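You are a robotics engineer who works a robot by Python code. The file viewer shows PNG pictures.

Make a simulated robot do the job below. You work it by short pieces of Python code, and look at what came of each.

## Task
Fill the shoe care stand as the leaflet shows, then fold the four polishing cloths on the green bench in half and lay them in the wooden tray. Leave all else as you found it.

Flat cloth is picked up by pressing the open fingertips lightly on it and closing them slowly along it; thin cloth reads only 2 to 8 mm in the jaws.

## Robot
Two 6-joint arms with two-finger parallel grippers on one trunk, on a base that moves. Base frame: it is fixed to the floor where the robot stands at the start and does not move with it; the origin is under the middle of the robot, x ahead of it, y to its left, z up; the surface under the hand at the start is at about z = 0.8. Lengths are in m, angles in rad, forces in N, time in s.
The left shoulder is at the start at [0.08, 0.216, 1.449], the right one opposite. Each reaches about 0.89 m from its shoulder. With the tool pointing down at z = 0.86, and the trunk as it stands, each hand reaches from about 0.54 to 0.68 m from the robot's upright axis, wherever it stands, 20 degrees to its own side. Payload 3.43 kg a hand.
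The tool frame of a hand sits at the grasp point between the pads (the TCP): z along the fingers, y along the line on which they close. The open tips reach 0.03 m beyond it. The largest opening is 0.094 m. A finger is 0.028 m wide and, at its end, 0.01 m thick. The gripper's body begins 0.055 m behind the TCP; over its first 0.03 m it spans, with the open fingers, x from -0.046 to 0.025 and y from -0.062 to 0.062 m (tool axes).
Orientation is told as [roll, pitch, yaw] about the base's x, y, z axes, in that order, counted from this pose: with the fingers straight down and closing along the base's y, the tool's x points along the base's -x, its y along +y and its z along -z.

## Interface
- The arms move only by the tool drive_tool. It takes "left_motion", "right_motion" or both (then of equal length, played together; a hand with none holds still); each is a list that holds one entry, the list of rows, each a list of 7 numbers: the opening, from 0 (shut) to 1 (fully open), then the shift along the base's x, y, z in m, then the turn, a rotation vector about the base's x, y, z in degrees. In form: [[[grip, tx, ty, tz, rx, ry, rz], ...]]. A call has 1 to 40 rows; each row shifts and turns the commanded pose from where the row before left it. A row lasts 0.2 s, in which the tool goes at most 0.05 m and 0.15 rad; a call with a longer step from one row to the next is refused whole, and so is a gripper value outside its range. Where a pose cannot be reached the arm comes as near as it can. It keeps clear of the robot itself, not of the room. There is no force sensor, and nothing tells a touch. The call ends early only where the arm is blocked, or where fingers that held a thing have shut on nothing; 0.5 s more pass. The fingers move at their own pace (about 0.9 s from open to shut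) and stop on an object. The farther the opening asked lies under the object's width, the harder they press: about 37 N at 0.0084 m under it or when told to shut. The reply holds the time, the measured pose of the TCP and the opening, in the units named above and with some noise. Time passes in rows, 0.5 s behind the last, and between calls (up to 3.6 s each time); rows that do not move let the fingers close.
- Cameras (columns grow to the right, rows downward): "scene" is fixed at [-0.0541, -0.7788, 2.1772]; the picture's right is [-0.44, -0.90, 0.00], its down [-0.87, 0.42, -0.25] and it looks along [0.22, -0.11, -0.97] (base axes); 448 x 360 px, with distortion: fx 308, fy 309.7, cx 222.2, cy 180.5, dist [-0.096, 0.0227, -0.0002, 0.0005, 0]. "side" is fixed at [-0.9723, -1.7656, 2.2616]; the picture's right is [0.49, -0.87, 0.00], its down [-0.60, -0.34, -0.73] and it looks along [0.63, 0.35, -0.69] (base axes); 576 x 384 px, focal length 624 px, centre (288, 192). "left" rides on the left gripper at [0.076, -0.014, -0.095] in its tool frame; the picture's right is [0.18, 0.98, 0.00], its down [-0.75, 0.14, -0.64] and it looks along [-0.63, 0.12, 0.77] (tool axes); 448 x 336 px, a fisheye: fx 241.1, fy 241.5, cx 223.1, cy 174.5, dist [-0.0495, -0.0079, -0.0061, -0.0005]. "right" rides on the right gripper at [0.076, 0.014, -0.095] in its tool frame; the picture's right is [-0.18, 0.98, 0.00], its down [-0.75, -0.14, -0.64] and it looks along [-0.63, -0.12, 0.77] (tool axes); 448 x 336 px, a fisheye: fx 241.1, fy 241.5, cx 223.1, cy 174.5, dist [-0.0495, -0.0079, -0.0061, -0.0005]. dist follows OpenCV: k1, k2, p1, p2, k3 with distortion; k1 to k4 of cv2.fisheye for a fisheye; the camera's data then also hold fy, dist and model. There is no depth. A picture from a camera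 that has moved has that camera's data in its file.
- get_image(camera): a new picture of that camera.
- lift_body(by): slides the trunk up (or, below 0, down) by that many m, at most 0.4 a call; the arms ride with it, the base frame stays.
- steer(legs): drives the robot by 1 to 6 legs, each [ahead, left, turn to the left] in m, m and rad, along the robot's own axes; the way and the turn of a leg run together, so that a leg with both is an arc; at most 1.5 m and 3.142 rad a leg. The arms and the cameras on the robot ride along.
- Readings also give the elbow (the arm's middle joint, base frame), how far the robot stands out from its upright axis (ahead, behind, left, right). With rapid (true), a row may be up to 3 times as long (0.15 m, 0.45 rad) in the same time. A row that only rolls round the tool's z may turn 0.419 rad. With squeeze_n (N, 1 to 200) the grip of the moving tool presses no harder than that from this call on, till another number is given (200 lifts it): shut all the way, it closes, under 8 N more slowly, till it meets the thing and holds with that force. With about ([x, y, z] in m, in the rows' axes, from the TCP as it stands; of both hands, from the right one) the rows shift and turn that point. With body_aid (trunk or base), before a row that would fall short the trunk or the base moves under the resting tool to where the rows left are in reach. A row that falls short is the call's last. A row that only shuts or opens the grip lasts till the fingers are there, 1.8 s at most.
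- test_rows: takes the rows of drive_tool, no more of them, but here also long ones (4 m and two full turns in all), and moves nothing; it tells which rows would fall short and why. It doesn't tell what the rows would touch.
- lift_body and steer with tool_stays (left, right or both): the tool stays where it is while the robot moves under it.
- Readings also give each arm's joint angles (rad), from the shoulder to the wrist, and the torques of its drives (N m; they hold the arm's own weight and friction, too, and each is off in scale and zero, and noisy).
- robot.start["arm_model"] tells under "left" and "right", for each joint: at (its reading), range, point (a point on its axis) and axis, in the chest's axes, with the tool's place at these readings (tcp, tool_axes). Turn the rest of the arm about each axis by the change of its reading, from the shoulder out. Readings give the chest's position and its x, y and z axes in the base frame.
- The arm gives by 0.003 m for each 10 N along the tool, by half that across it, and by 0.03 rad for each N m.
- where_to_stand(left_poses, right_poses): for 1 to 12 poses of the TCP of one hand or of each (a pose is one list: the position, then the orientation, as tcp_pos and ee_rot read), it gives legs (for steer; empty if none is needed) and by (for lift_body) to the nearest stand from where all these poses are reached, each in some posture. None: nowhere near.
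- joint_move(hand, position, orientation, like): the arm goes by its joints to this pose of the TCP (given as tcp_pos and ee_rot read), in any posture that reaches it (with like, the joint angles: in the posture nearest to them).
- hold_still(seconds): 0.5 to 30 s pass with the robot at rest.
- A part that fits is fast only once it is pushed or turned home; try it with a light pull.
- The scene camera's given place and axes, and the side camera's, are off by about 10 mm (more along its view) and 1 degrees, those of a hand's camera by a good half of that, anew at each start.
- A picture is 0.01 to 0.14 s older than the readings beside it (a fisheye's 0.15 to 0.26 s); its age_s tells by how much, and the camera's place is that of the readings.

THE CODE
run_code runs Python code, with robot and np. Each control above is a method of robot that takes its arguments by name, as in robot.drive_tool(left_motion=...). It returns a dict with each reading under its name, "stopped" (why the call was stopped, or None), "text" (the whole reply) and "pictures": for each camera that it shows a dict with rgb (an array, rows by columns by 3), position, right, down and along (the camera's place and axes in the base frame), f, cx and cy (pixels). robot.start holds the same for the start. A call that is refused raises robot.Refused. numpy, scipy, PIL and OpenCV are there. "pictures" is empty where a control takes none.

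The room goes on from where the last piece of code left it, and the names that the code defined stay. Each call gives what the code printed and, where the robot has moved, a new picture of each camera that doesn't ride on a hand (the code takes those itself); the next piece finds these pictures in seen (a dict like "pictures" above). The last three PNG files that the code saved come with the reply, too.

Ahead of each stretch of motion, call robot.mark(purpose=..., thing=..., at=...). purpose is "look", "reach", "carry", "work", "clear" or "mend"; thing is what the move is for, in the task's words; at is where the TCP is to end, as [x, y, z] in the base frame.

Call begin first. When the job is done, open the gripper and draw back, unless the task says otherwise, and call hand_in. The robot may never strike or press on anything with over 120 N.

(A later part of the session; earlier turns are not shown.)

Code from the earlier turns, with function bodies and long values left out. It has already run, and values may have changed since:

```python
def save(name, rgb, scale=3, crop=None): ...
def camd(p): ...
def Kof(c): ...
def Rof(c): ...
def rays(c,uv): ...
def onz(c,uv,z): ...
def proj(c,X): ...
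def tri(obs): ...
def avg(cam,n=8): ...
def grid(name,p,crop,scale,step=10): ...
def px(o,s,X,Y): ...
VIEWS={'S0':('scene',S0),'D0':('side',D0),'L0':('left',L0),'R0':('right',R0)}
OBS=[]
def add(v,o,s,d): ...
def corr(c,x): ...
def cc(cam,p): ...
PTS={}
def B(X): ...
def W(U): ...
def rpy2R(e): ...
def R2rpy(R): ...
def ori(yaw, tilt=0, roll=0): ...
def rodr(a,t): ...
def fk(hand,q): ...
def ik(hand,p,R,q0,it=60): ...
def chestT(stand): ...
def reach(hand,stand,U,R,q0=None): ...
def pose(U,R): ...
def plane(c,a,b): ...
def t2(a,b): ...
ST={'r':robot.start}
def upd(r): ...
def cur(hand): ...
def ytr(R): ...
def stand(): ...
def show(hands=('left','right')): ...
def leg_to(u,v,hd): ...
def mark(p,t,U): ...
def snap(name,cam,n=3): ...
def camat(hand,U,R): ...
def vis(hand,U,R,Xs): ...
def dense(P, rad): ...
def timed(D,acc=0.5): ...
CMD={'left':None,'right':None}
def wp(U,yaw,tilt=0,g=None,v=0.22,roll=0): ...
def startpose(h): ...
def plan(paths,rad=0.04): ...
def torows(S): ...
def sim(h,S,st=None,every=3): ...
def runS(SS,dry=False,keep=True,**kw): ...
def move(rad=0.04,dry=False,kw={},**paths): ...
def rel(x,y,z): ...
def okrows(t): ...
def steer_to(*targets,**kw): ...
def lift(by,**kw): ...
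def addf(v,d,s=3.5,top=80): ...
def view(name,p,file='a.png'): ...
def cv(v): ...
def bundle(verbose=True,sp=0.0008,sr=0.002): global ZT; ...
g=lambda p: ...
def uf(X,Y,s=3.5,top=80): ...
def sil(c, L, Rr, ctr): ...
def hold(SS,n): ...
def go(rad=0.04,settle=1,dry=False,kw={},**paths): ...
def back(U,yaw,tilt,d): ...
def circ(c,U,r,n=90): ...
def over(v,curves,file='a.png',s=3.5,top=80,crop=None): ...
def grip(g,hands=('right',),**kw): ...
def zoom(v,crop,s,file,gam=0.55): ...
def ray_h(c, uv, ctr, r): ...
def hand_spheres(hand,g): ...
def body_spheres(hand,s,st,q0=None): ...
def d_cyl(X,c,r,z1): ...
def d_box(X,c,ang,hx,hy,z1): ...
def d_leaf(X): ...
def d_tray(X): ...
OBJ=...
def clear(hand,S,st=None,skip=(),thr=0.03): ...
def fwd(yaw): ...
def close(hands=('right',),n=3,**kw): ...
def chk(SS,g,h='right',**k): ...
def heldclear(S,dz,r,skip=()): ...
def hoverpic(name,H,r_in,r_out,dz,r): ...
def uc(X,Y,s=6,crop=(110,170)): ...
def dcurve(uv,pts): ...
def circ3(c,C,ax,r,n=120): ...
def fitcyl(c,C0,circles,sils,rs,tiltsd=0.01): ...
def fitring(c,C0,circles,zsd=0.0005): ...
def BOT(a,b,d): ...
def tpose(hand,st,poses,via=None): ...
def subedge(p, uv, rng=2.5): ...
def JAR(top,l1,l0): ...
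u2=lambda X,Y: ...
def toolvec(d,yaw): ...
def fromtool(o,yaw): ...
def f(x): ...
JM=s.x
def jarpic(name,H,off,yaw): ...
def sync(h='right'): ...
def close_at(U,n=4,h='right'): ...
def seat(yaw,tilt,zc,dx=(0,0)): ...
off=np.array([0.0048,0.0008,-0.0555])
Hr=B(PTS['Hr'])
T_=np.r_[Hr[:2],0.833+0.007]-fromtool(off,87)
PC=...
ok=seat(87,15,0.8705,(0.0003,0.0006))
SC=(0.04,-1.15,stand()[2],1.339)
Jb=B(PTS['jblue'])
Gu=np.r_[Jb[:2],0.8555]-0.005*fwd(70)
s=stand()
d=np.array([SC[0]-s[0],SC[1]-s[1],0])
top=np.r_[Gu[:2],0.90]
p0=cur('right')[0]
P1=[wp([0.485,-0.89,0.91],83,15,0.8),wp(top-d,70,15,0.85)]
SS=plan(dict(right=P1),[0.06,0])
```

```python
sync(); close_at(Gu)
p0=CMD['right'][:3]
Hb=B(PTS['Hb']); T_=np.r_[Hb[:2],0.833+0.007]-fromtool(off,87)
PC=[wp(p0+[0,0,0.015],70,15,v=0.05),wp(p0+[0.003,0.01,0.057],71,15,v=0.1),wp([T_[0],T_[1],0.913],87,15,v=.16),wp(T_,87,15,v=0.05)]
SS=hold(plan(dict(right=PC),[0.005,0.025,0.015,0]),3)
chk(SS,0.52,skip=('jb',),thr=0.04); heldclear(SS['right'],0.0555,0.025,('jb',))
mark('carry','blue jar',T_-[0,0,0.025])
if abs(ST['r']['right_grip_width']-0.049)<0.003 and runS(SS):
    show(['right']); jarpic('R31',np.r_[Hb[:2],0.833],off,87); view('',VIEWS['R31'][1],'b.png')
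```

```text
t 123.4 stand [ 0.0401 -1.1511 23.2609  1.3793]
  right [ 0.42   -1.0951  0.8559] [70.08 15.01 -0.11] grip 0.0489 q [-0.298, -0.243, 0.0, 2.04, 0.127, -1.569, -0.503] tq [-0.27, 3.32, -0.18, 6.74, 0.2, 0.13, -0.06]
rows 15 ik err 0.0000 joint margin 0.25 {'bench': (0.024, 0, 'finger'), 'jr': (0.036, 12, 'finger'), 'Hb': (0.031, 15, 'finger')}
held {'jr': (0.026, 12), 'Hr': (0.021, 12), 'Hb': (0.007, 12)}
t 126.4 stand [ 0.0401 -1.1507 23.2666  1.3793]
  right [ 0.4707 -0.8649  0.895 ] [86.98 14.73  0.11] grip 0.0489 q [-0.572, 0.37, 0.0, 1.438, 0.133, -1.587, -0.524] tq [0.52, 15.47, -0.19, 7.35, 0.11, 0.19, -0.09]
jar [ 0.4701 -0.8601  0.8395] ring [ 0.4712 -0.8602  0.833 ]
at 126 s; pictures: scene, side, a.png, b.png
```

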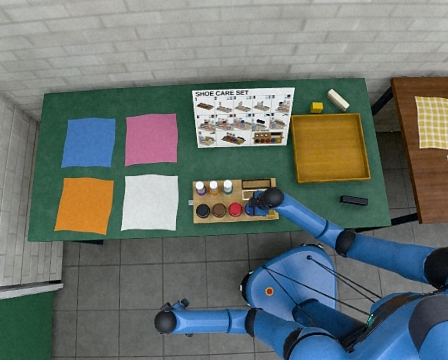

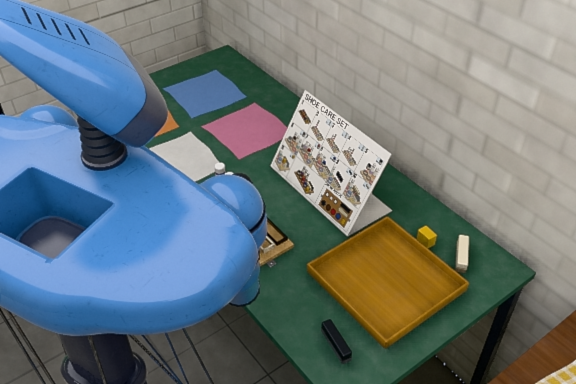

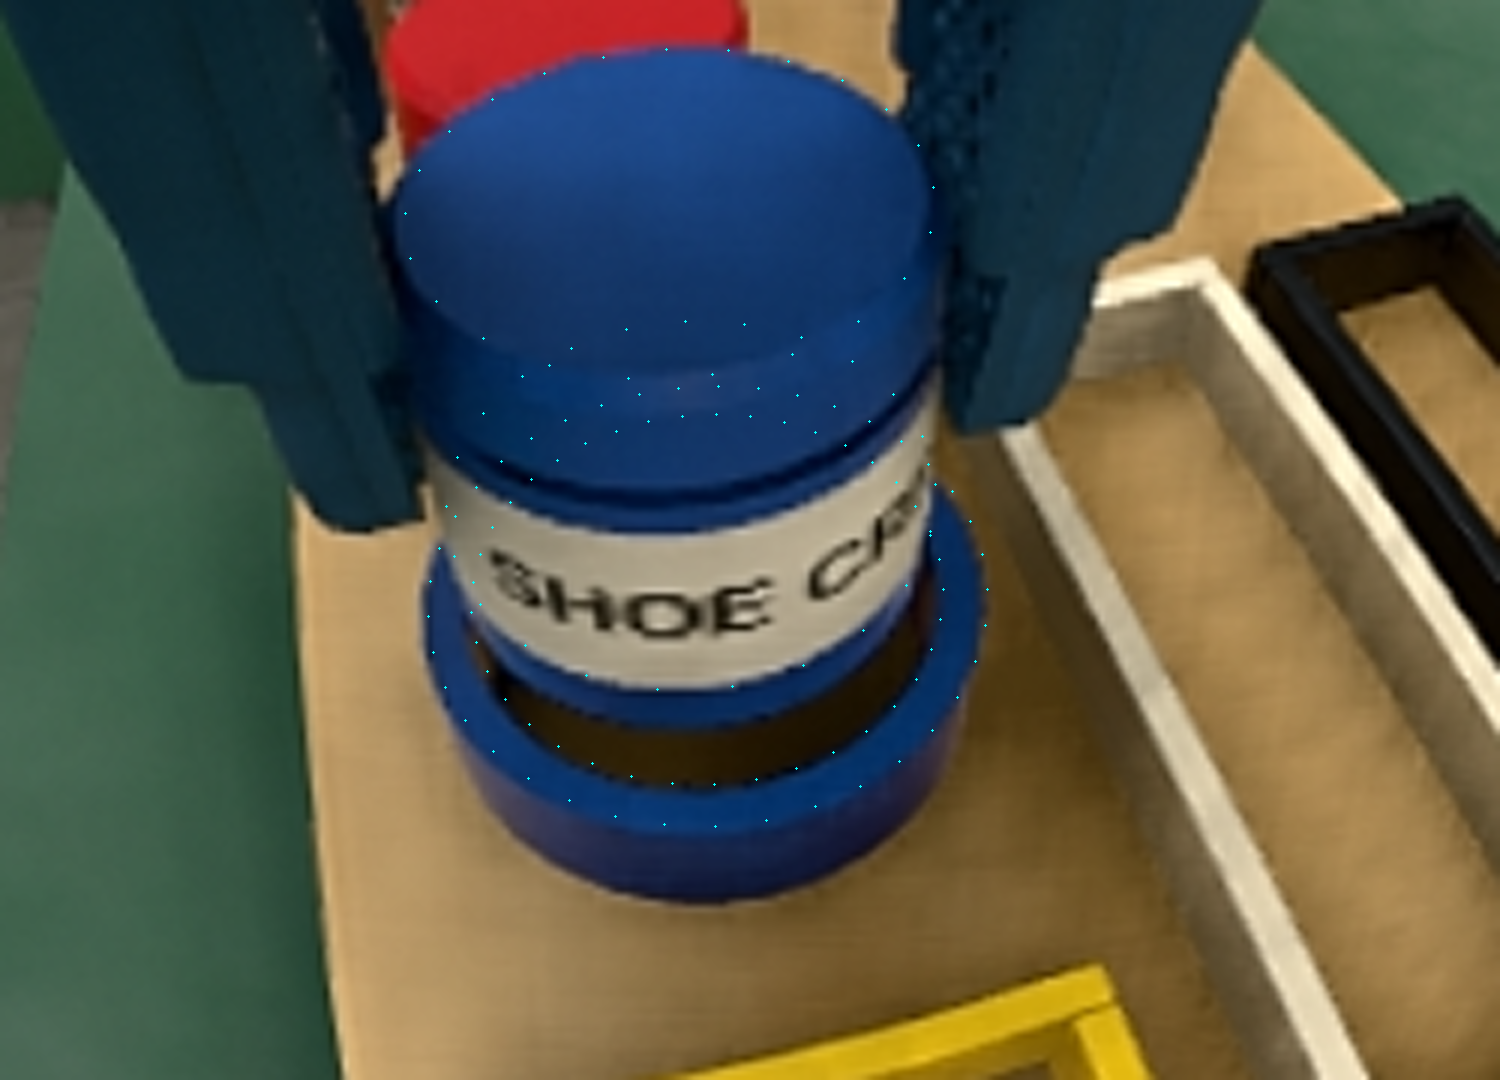

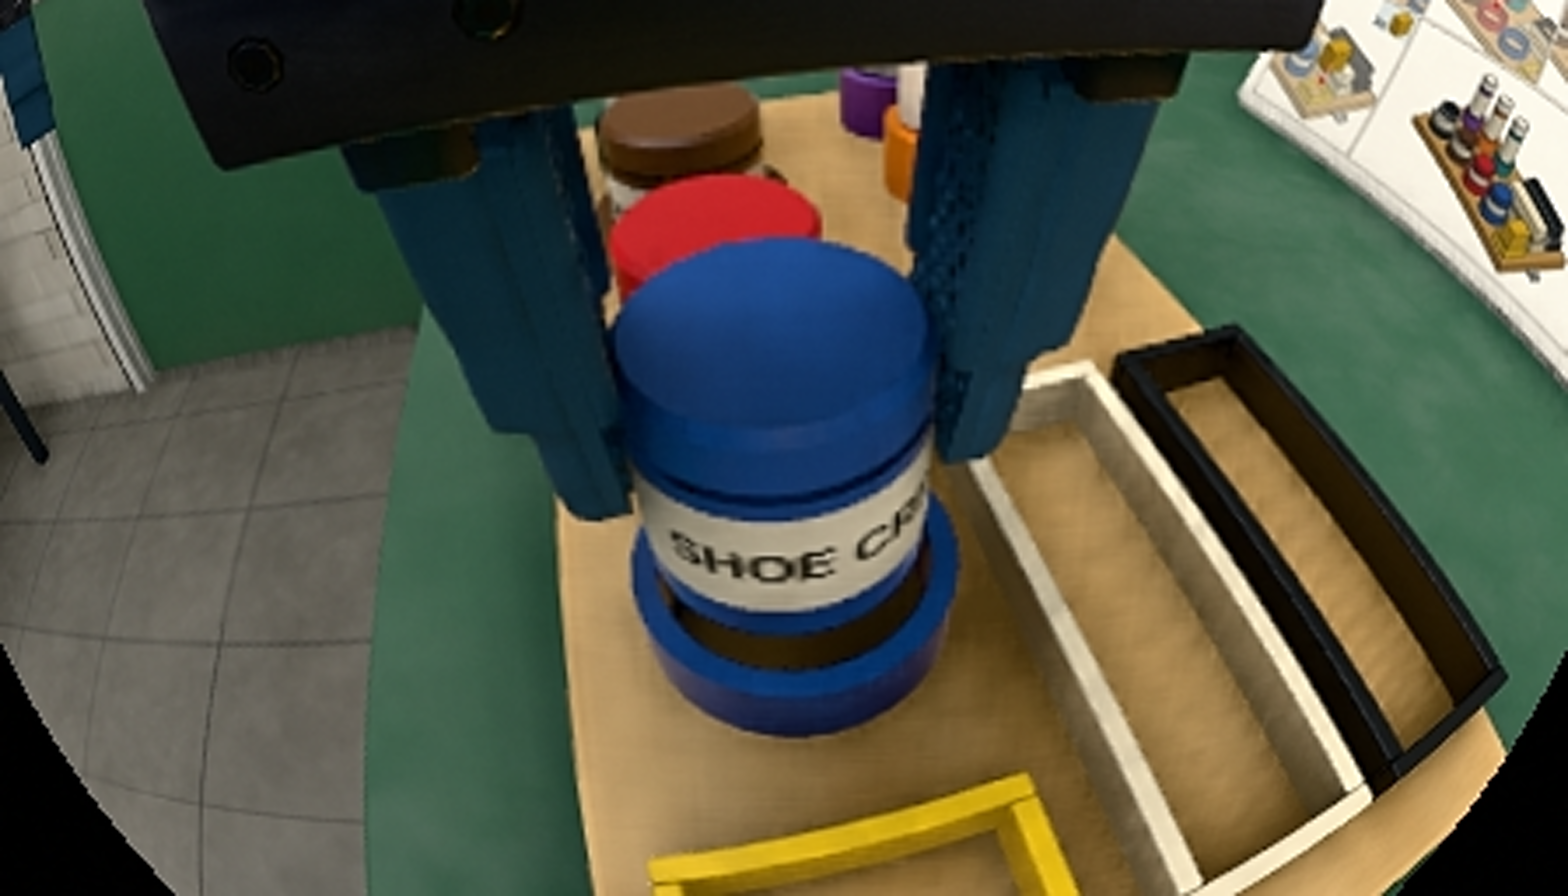

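```python
ok=seat(87,15,0.8708,(0.0007,-0.0005))
if ok:
    mark('clear','blue jar',CMD['right'][:3]); grip(0.68)
    OBJ['jb']=('c',B(PTS['Hb']),.025,.864)
# frame corners: n/f = small/large u, l/r = large/small v
addf('R31',dict(Knl=(1113,356),Kfl=(1237,324),Kfr=(1507,674),Knr=(1398,773),Wfl=(1088,361),Wfr=(1371,793),Yfl=(1028,773),Ynl=(650,860),lBL=(1238,97)))
addf('R28',dict(Knl=(126,358),Kfl=(264,296),Kfr=(388,792),Knr=(158,859),Wfl=(106,371),Wnl=(2,420)))
add('R1',(0,0),3.5,dict(Wnr=(217,319),Wnl=(555,351),Wfl=(543,466),Wfr=(222,420),Kfr=(238,524),Ynr=(210,113),Ynl=(313,103),Yfl=(301,283),Yfr=(203,279)))
for n,(X,Y) in dict(Wnl=(1158,747),Wfl=(1464,625)).items(): OBS.append(('R29',n,uc(X,Y,6,(110,140))))
OBS[:]=[o for o in OBS if (o[0],o[1])!=('R31','lBL')]
for n in ['Knl','Kfl','Kfr','Knr','Wnl','Wfl','Wfr','Wnr','Ynl','Yfl','Ynr','Yfr']:
    ob=[(cv(v),uv) for v,m,uv in OBS if m==n]
    print(n,[(v,B(onz(cv(v),uv,0.831)[0])[:2]) for v,m,uv in OBS if m==n],(lambda t:(B(t[0]),max(t[1])))(tri(ob)) if len(ob)>1 else '')
for v,pts in [('R21',[(1352,545),(1303,620)]),('R22',[(1447,477),(1395,542)])]: print(v,B(onz(cv(v),[uf(*p) for p in pts],0.84)))
for v,pts in [('R21',[(1226,706),(1420,865)]),('R22',[(1284,672),(1440,848)])]: print(v,B(onz(cv(v),[uf(*p) for p in pts],0.80)))
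cS=cv('S0');cD=cv('D0')
for n,a,b in [('bb1',(1143,247),(1043,969)),('bb2',(1314,271),(1179,1184)),('bb3',(1308,316),(1128,1209)),('bb4',(1137,290),(987,993))]:
    print(n,t2(px((180,160),7,*a),px((170,170),6.5,*b)))
```

```text
t 127.9 stand [ 0.0392 -1.1519 23.2609  1.3794]
  right [ 0.4718 -0.8654  0.8719] [87.04 15.01  0.11] grip 0.0489 q [-0.569, 0.365, 0.0, 1.37, 0.136, -1.513, -0.538] tq [0.62, 12.38, -0.22, 5.09, 0.17, 0.53, -0.17]
height over seat 0.0011
t 128.6 stand [ 0.0401 -1.1508 23.2666  1.3792]
  right [ 0.4719 -0.8649  0.8685] [87.04 15.01  0.11] grip 0.064 q [-0.569, 0.363, 0.0, 1.365, 0.136, -1.504, -0.538] tq [0.41, 14.72, -0.2, 7.22, 0.1, 0.21, -0.09]
Knl [('R31', array([ 0.5614, -0.8249])), ('R28', array([ 0.5609, -0.8234]))] (array([ 0.5613, -0.8249,  0.8314]), np.float64(0.0003))
Kfl [('R31', array([ 0.6044, -0.8251])), ('R28', array([ 0.6038, -0.8238]))] (array([ 0.6039, -0.8255,  0.8316]), np.float64(0.0002))
Kfr [('R31', array([ 0.6047, -0.9556])), ('R28', array([ 0.6038, -0.9558])), ('R1', array([ 0.6045, -0.9575]))] (array([ 0.6038, -0.9562,  0.8319]), np.float64(0.0006))
Knr [('R31', array([ 0.5626, -0.9552])), ('R28', array([ 0.5605, -0.9556]))] (array([ 0.5614, -0.9557,  0.8321]), np.float64(0.0005))
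Wnl [('R28', array([ 0.5111, -0.8221])), ('R1', array([ 0.5114, -0.8237])), ('R29', array([ 0.5122, -0.8238]))] (array([ 0.5117, -0.8237,  0.8314]), np.float64(0.0005))
Wfl [('R31', array([ 0.554 , -0.8245])), ('R28', array([ 0.5541, -0.825 ])), ('R1', array([ 0.5547, -0.8237])), ('R29', array([ 0.5551, -0.8238]))] (array([ 0.5544, -0.824 ,  0.8309]), np.float64(0.0007))
Wfr [('R31', array([ 0.5547, -0.9549])), ('R1', array([ 0.5554, -0.958 ]))] (array([ 0.5524, -0.955 ,  0.8347]), np.float64(0.0005))
Wnr [('R1', array([ 0.5128, -0.9563]))] 
Ynl [('R31', array([ 0.4342, -0.9171])), ('R1', array([ 0.4335, -0.9169]))] (array([ 0.4338, -0.917 ,  0.8306]), np.float64(0.0003))
Yfl [('R31', array([ 0.4965, -0.9175])), ('R1', array([ 0.4973, -0.9173]))] (array([ 0.497 , -0.9174,  0.8307]), np.float64(0.0003))
Ynr [('R1', array([ 0.4337, -0.9621]))] 
Yfr [('R1', array([ 0.4971, -0.9627]))] 
R21 [[ 0.5066 -1.2734  0.84  ]
 [ 0.4819 -1.2696  0.84  ]]
R22 [[ 0.5005 -1.2723  0.84  ]
 [ 0.4801 -1.2682  0.84  ]]
R21 [[ 0.483  -1.2674  0.8   ]
 [ 0.4677 -1.3439  0.8   ]]
R22 [[ 0.4793 -1.267   0.8   ]
 [ 0.4686 -1.324   0.8   ]]
bb1 (array([ 0.5081, -1.276 ,  0.8408]), [np.float64(0.0006), np.float64(0.0006)])
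bb2 (array([ 0.4864, -1.3873,  0.8389]), [np.float64(0.0013), np.float64(0.0013)])
bb3 (array([ 0.4609, -1.3816,  0.8358]), [np.float64(0.0018), np.float64(0.0018)])
bb4 (array([ 0.482 , -1.2696,  0.8385]), [np.float64(0.0004), np.float64(0.0004)])
at 129 s; pictures: scene, side
```

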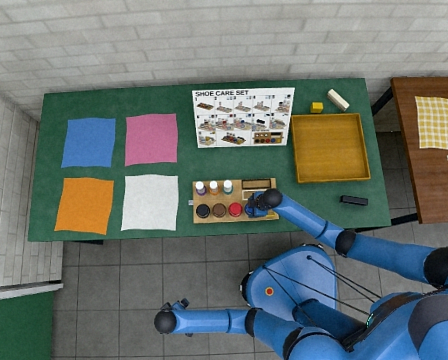

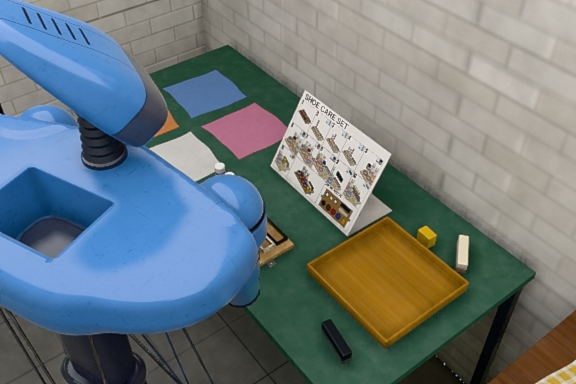

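```python
OBJ['K']=('b',(0.5827,-0.8902),90,.0656,.0215,.831); OBJ['Wf']=('b',(0.5332,-0.8902),90,.0656,.0215,.831); OBJ['Y']=('b',(0.4654,-0.9396),0,.0317,.0226,.831)
OBJ['bb']=('b',(0.4843,-1.3286),79.2,.059,.015,.84)
p0=CMD['right'][:3]
Gk2=np.array([0.4843,-1.3286,0.852])-0.003*fwd(79.2)
P1=[wp(p0-0.012*fwd(87)+[0,0,0.038],87,14,0.68,0.12),wp([0.49,-1.15,0.90],82,10,0.65),wp(Gk2+[0,0,0.04],79.2,8,0.62,0.18),wp(Gk2,79.2,8,0.62,0.06)]
SS=hold(plan(dict(right=P1),[0.025,0.08,0.018,0]),3)
clear('right',SS['right'],thr=0.04)
def rect(c,C,ang,hx,hy,n=14):
    a=fwd(ang);b=fwd(ang+90); K=[(-1,-1),(1,-1),(1,1),(-1,1),(-1,-1)]; X=[]
    for (i,j),(k,l) in zip(K[:-1],K[1:]):
        for t in np.linspace(0,1,n,endpoint=False): X.append(np.array(C)+a*hx*(i+(k-i)*t)+b*hy*(j+(l-j)*t))
    return proj(c,W(np.array(X)))
mark('reach','black brush',Gk2)
if runS(SS):
    show(['right']); snap('R32','right'); c=cv('R32')
    over('R32',[rect(c,[.4843,-1.3286,.84],79.2,.059,.015),rect(c,[.4843,-1.3286,.80],79.2,.059,.015)])
```

```text
rows 19 ik err 0.0000 joint margin 0.09 {'bench': (0.02, 16, 'finger'), 'board': (0.022, 0, 'finger'), 'jr': (0.038, 0, 'finger'), 'jb': (0.005, 1, 'finger'), 'bb': (0.014, 19, 'finger'), 'Hr': (0.034, 0, 'finger'), 'Hb': (0.005, 0, 'finger'), 'Wf': (0.006, 0, 'finger')}
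t 132.5 stand [ 0.0399 -1.151  23.2609  1.3793]
  right [ 0.4822 -1.3314  0.8522] [79.24  8.08  0.11] grip 0.058 q [0.557, -0.199, 0.0, 2.007, 0.145, -1.801, -1.499] tq [0.32, 4.61, -0.22, 6.88, 0.08, -0.02, -0.09]
at 133 s; pictures: scene, side, a.png
```

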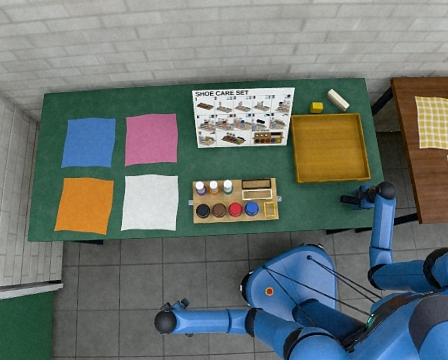

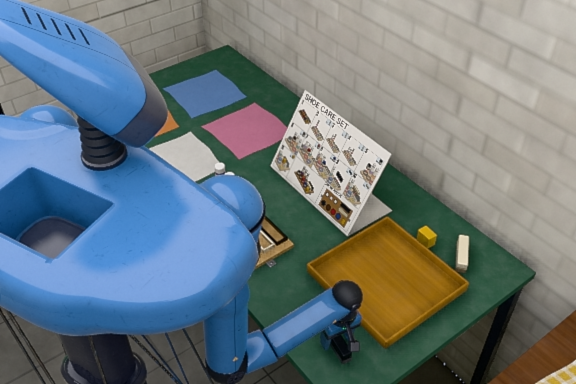

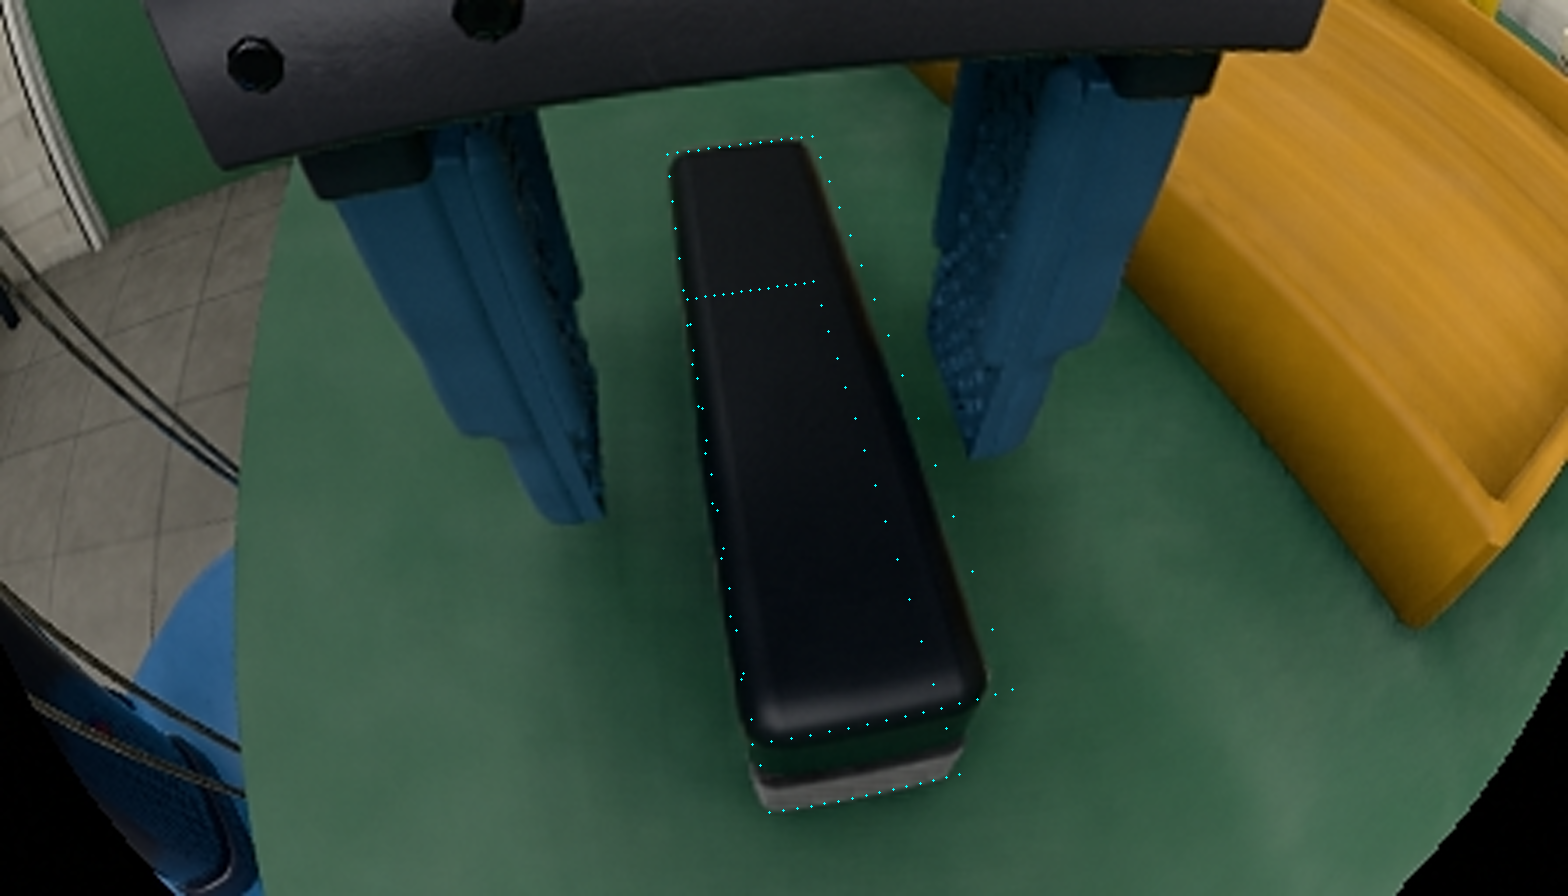

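```python
close_at(CMD['right'][:3]+[0.0008,0,0])
p0=CMD['right'][:3]
snap('R33','right')
offb=np.array([0.003,0.0011,-0.052]); Kc=np.array([0.5827,-0.8902,0.831]); T_=Kc+[0,0,0.006]-fromtool(offb,90)
PC=[wp(p0+[0,0,0.015],79.2,8,v=0.05),wp(p0+[0.003,0.01,0.055],79.2,8,v=0.1),wp([0.535,-1.08,0.908],84,8,v=.18),wp([T_[0],T_[1],0.908],90,8,v=.16),wp(T_,90,8,v=0.05)]
SS=hold(plan(dict(right=PC),[0.005,0.025,0.08,0.015,0]),3)
chk(SS,0.33,skip=('bb',),thr=0.03)
mark('carry','black brush',T_-[0,0,0.022])
def boxpic(name,C,ang,hx,hy,off,yaw,bx,by,h,oang=0):
    snap(name,'right'); c=cv(name); p,R=cur('right'); X=p+fromtool(off,yaw)
    over(name,[rect(c,C,ang,hx+.005,hy+.005),rect(c,C,ang,hx,hy),rect(c,X,yaw+oang,bx,by,7),rect(c,X+[0,0,h],yaw+oang,bx,by,7)],s=5,crop=(110,100,370,336)); print('part',X,'slot',C)
if abs(ST['r']['right_grip_width']-0.03)<0.005 and runS(SS):
    show(['right']); boxpic('R34',Kc,90,.0606,.0165,offb,90,.059,.015,.04)
```

```text
t 134.1 stand [ 0.0399 -1.1511 23.2609  1.3793]
  right [ 0.4839 -1.3313  0.8519] [79.24  8.08  0.11] grip 0.0289 q [0.555, -0.195, 0.0, 2.002, 0.145, -1.801, -1.499] tq [0.37, 4.41, -0.21, 6.44, 0.09, -0.1, -0.11]
rows 21 ik err 0.0000 joint margin 0.05 {'bench': (0.02, 0, 'finger'), 'K': (0.026, 18, 'finger'), 'Wf': (0.028, 21, 'finger')}
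t 138.4 stand [ 0.0401 -1.1507 23.2666  1.3793]
  right [ 0.5835 -0.893   0.8885] [90.19  7.91  0.29] grip 0.0289 q [-0.393, 0.593, 0.0, 1.068, 0.099, -1.566, -0.771] tq [0.49, 18.39, -0.17, 7.22, 0.05, 0.0, -0.09]
part [ 0.5824 -0.89    0.8365] slot [ 0.5827 -0.8902  0.831 ]
at 138 s; pictures: scene, side, a.png
```

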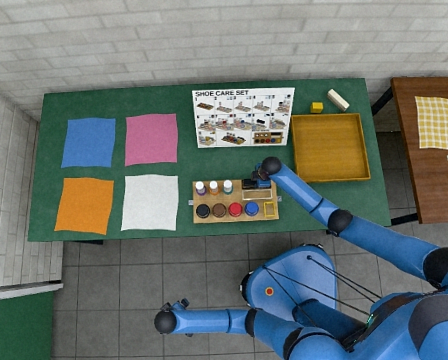

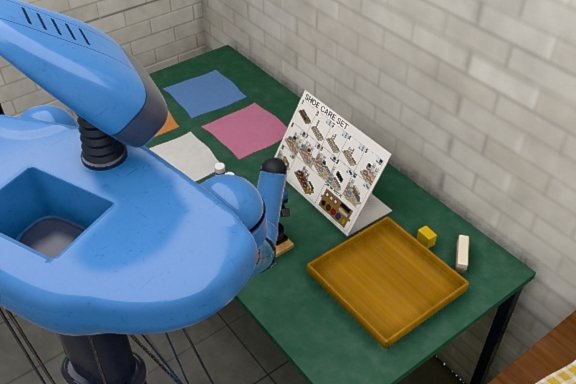

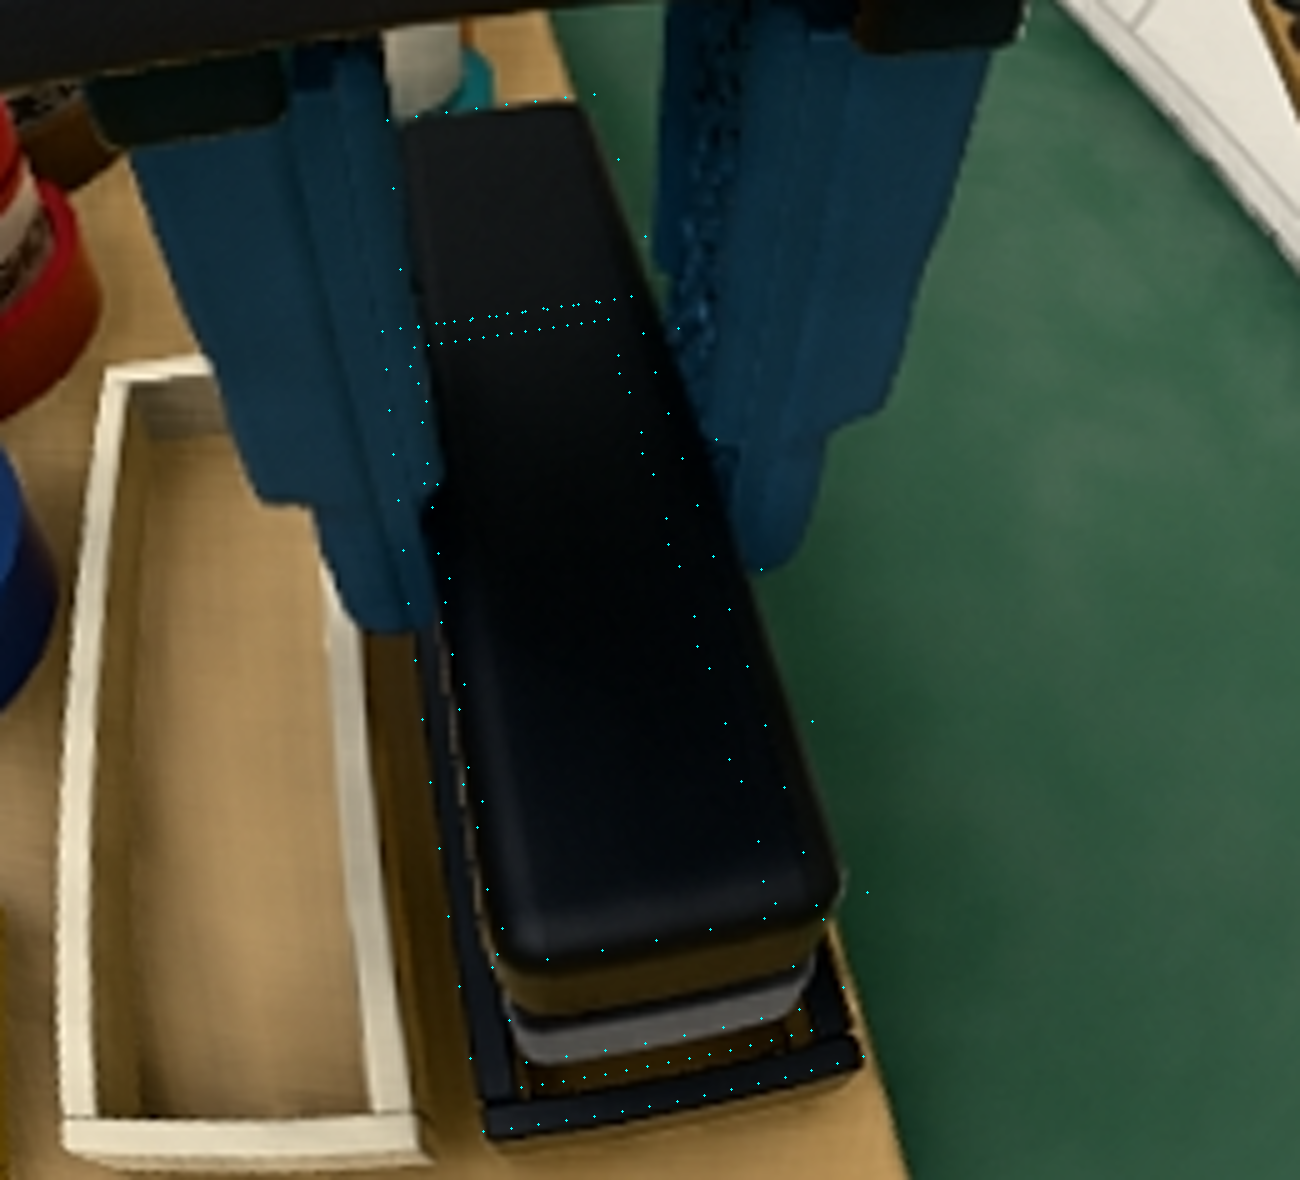

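```python
ok=seat(90,8,0.867,(0.0002,-0.0007))
boxpic('R35',Kc,90,.0606,.0165,offb,90,.059,.015,.04)
# white brush from earlier pictures
for v,pts in [('R5',[(945,547),(1300,662),(1262,730),(887,587)]),('R18',[(188,347),(362,462),(280,542),(127,384)])]: print(v,B(onz(cv(v),[uf(*p) for p in pts],0.839)))
o=(270,68);o2=(295,160)
for n,a,b in [('wb1',(560,187),(1044,455)),('wb2',(716,335),(1038,630)),('wb3',(682,366),(977,626)),('wb4',(524,219),(985,449))]: print(n,t2(px(o,9,*a),px(o2,6,*b)))
print('sponge',B(onz(cv('R26'),[uf(1168,574),uf(1466,620),uf(1455,822),uf(1118,806)],0.8435)))
```

```text
t 139.7 stand [ 0.0394 -1.1513 23.2609  1.3795]
  right [ 0.5843 -0.8931  0.868 ] [90.19  8.08  0.11] grip 0.0289 q [-0.391, 0.599, 0.0, 0.993, 0.099, -1.492, -0.778] tq [-0.68, 15.05, -0.28, 4.57, 0.22, -0.13, -0.05]
height over seat 0.001
part [ 0.5832 -0.8901  0.816 ] slot [ 0.5827 -0.8902  0.831 ]
R5 [[ 1.0419 -1.3008  0.839 ]
 [ 0.9533 -1.3757  0.839 ]
 [ 0.9365 -1.3543  0.839 ]
 [ 1.0259 -1.2802  0.839 ]]
R18 [[ 1.044  -1.2979  0.839 ]
 [ 0.9558 -1.3709  0.839 ]
 [ 0.9334 -1.3537  0.839 ]
 [ 1.0272 -1.2777  0.839 ]]
wb1 (array([ 1.0421, -1.3009,  0.8408]), [np.float64(0.0009), np.float64(0.0009)])
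wb2 (array([ 0.9517, -1.3754,  0.8382]), [np.float64(0.0013), np.float64(0.0013)])
wb3 (array([ 0.9339, -1.3542,  0.8352]), [np.float64(0.0001), np.float64(0.0001)])
wb4 (array([ 1.0239, -1.2786,  0.8386]), [np.float64(0.0004), np.float64(0.0004)])
sponge [[ 0.9696 -1.1907  0.8435]
 [ 0.9664 -1.2398  0.8435]
 [ 0.9341 -1.2368  0.8435]
 [ 0.9373 -1.1885  0.8435]]
at 140 s; pictures: scene, side, a.png
```

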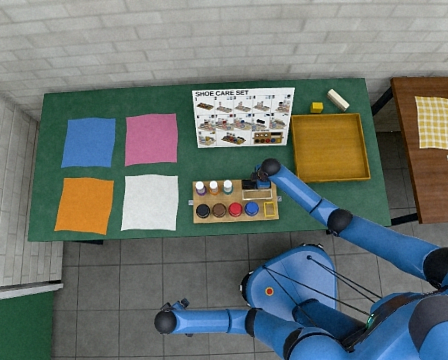

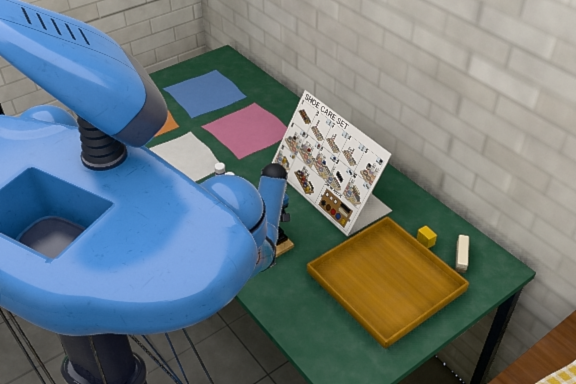

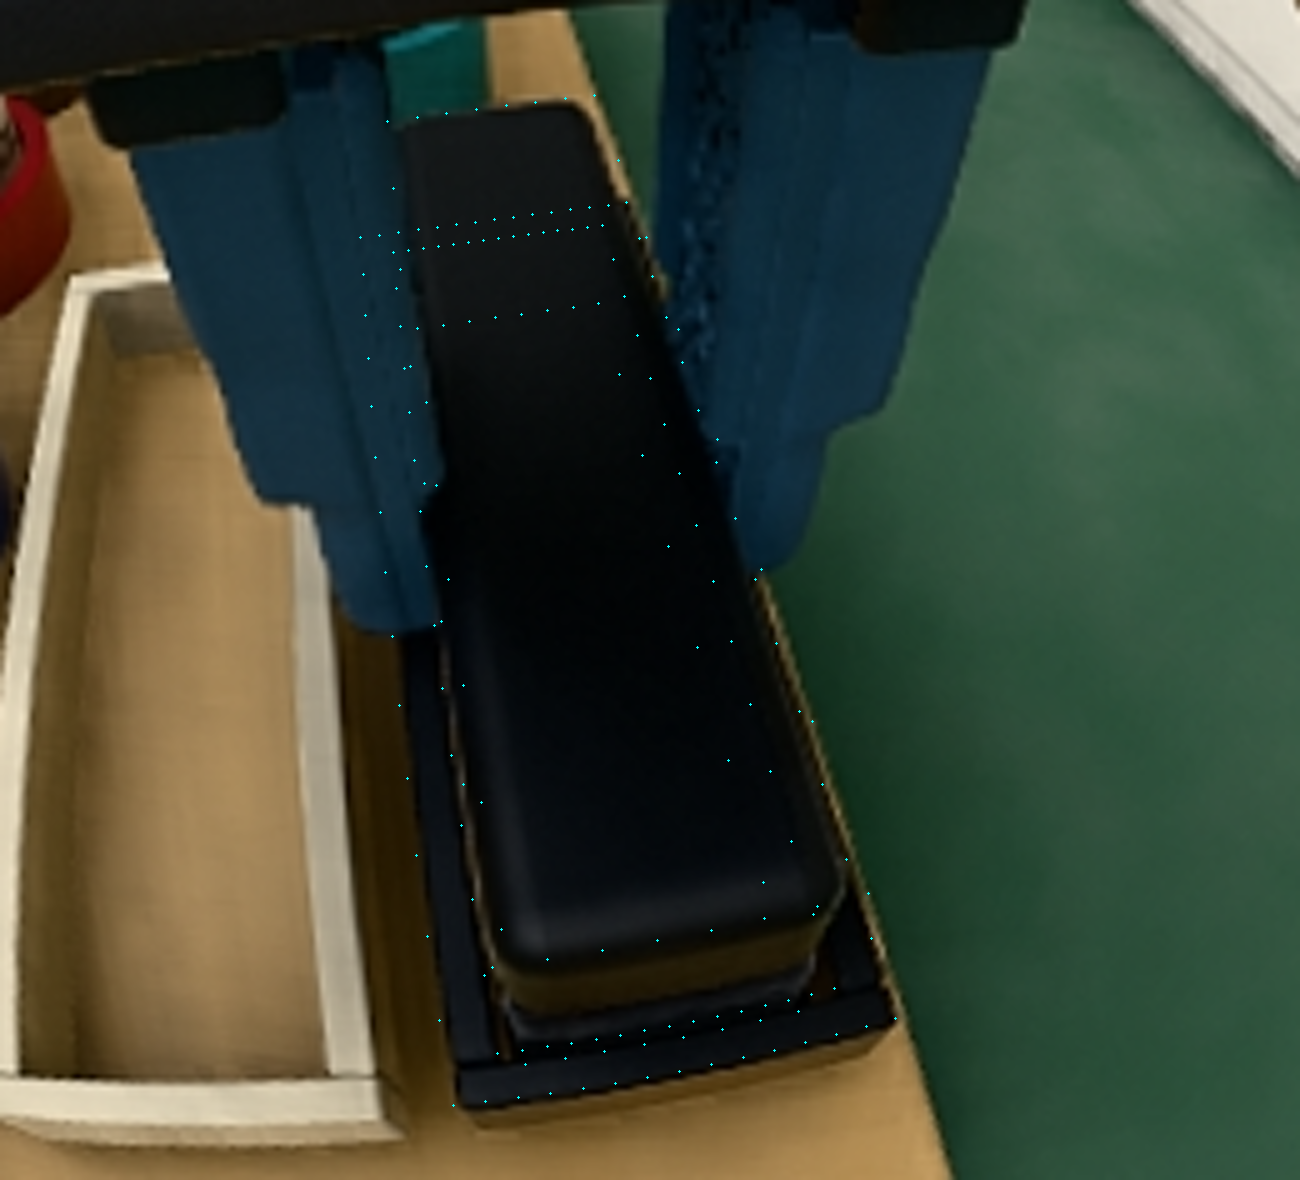

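```python
mark('clear','black brush',CMD['right'][:3]); grip(0.5)
OBJ['bb']=('b',(0.5827,-0.8902),90,.059,.015,.855); OBJ['wb']=('b',(0.9888,-1.3268),39.8,.059,.015,.84)
p0=CMD['right'][:3]
Gw=np.array([0.9888,-1.3268,0.8525])-0.005*fwd(39.8)-0.001*fwd(129.8)
SD=(0.203,-1.12); s=stand(); d=np.array([SD[0]-s[0],SD[1]-s[1],0]); top=Gw+[0,0,0.04]
P1=[wp(p0-0.008*fwd(90)+[0,0,0.036],90,8,0.5,0.12),wp([0.64,-1.15,0.90],65,12,0.62),wp(top-d,39.8,14,0.62)]
SS=plan(dict(right=P1),[0.022,0.1,0])
clear('right',SS['right'],thr=0.03)
mark('reach','white brush',Gw)
if runS(SS):
    steer_to((SD[0],SD[1],None)); show(['right'])
    if np.linalg.norm((cur('right')[0]-Gw)[:2])<0.007:
        lift(-0.04); show(['right']); snap('R36','right'); c=cv('R36')
        over('R36',[rect(c,[.9888,-1.3268,.84],39.8,.059,.015),rect(c,[.9888,-1.3268,.80],39.8,.059,.015)])
```

```text
t 140.5 stand [ 0.0403 -1.1509 23.2666  1.3792]
  right [ 0.5834 -0.8937  0.8647] [90.19  8.02  0.11] grip 0.0468 q [-0.393, 0.593, 0.0, 0.995, 0.099, -1.489, -0.778] tq [0.49, 18.06, -0.22, 7.0, 0.12, 0.02, -0.1]
rows 15 ik err 0.0000 joint margin 0.28 {'board': (0.019, 0, 'finger'), 'bb': (0.007, 1, 'finger'), 'K': (0.004, 0, 'finger'), 'Wf': (0.003, 0, 'finger')}
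t 146.3 stand [ 0.2009 -1.1214 23.2666  1.3793]
  right [ 0.9837 -1.3318  0.8932] [39.94 13.92  0.29] grip 0.058 q [0.536, 0.757, 0.0, 0.771, 0.185, -1.372, -0.85] tq [0.39, 20.31, -0.25, 6.96, 0.18, 0.16, -0.1]
t 147.4 stand [ 0.2021 -1.1212 23.2609  1.3394]
  right [ 0.9845 -1.3316  0.853 ] [39.94 13.92  0.29] grip 0.058 q [0.536, 0.757, 0.0, 0.773, 0.185, -1.374, -0.848] tq [0.46, 20.68, -0.26, 6.47, 0.18, 0.23, -0.12]
at 147 s; pictures: scene, side, a.png
```

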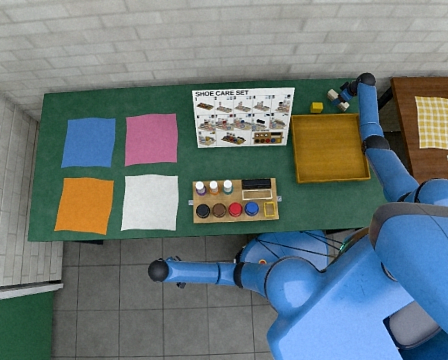

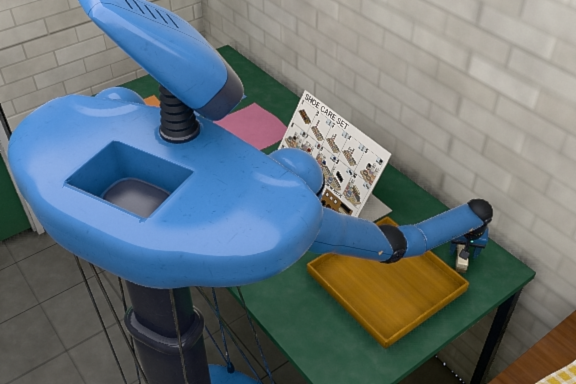

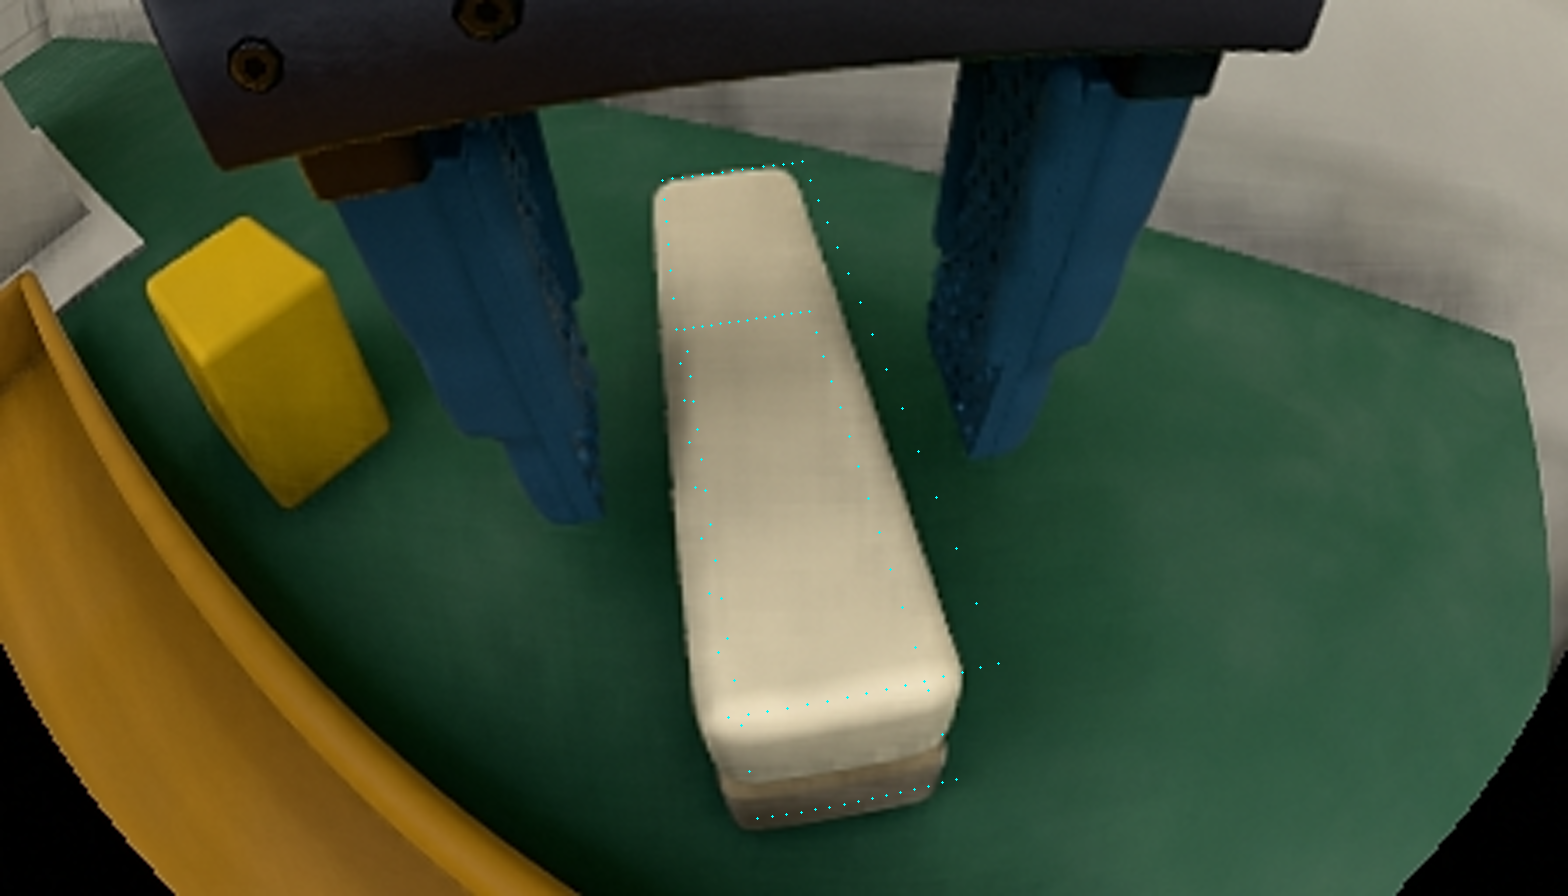

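```python
Cw=np.array([0.9888,-1.3268,0.8])+0.0024*fwd(129.8)-0.001*fwd(39.8)
sync(); close_at(Cw+[0,0,0.0525]-0.005*fwd(39.8)-0.001*fwd(129.8))
snap('R37','right'); c=cv('R37')
over('R37',[rect(c,Cw+[0,0,.04],39.8,.059,.015),rect(c,Cw,39.8,.059,.015)],s=5,crop=(110,100,370,336))
c=cv('R33'); over('R33',[rect(c,[.4843-.0007,-1.3286,.84],79.2,.059,.015),rect(c,[.4843-.0007,-1.3286,.80],79.2,.059,.015)],'b.png',s=5,crop=(110,100,370,336))
```

```text
t 148.5 stand [ 0.2028 -1.121  23.2609  1.3393]
  right [ 0.984  -1.3296  0.8519] [39.88 13.81  0.29] grip 0.0291 q [0.532, 0.752, 0.0, 0.782, 0.183, -1.375, -0.845] tq [0.31, 20.69, -0.26, 6.23, 0.05, 0.1, -0.11]
at 149 s; pictures: scene, side, a.png, b.png
```

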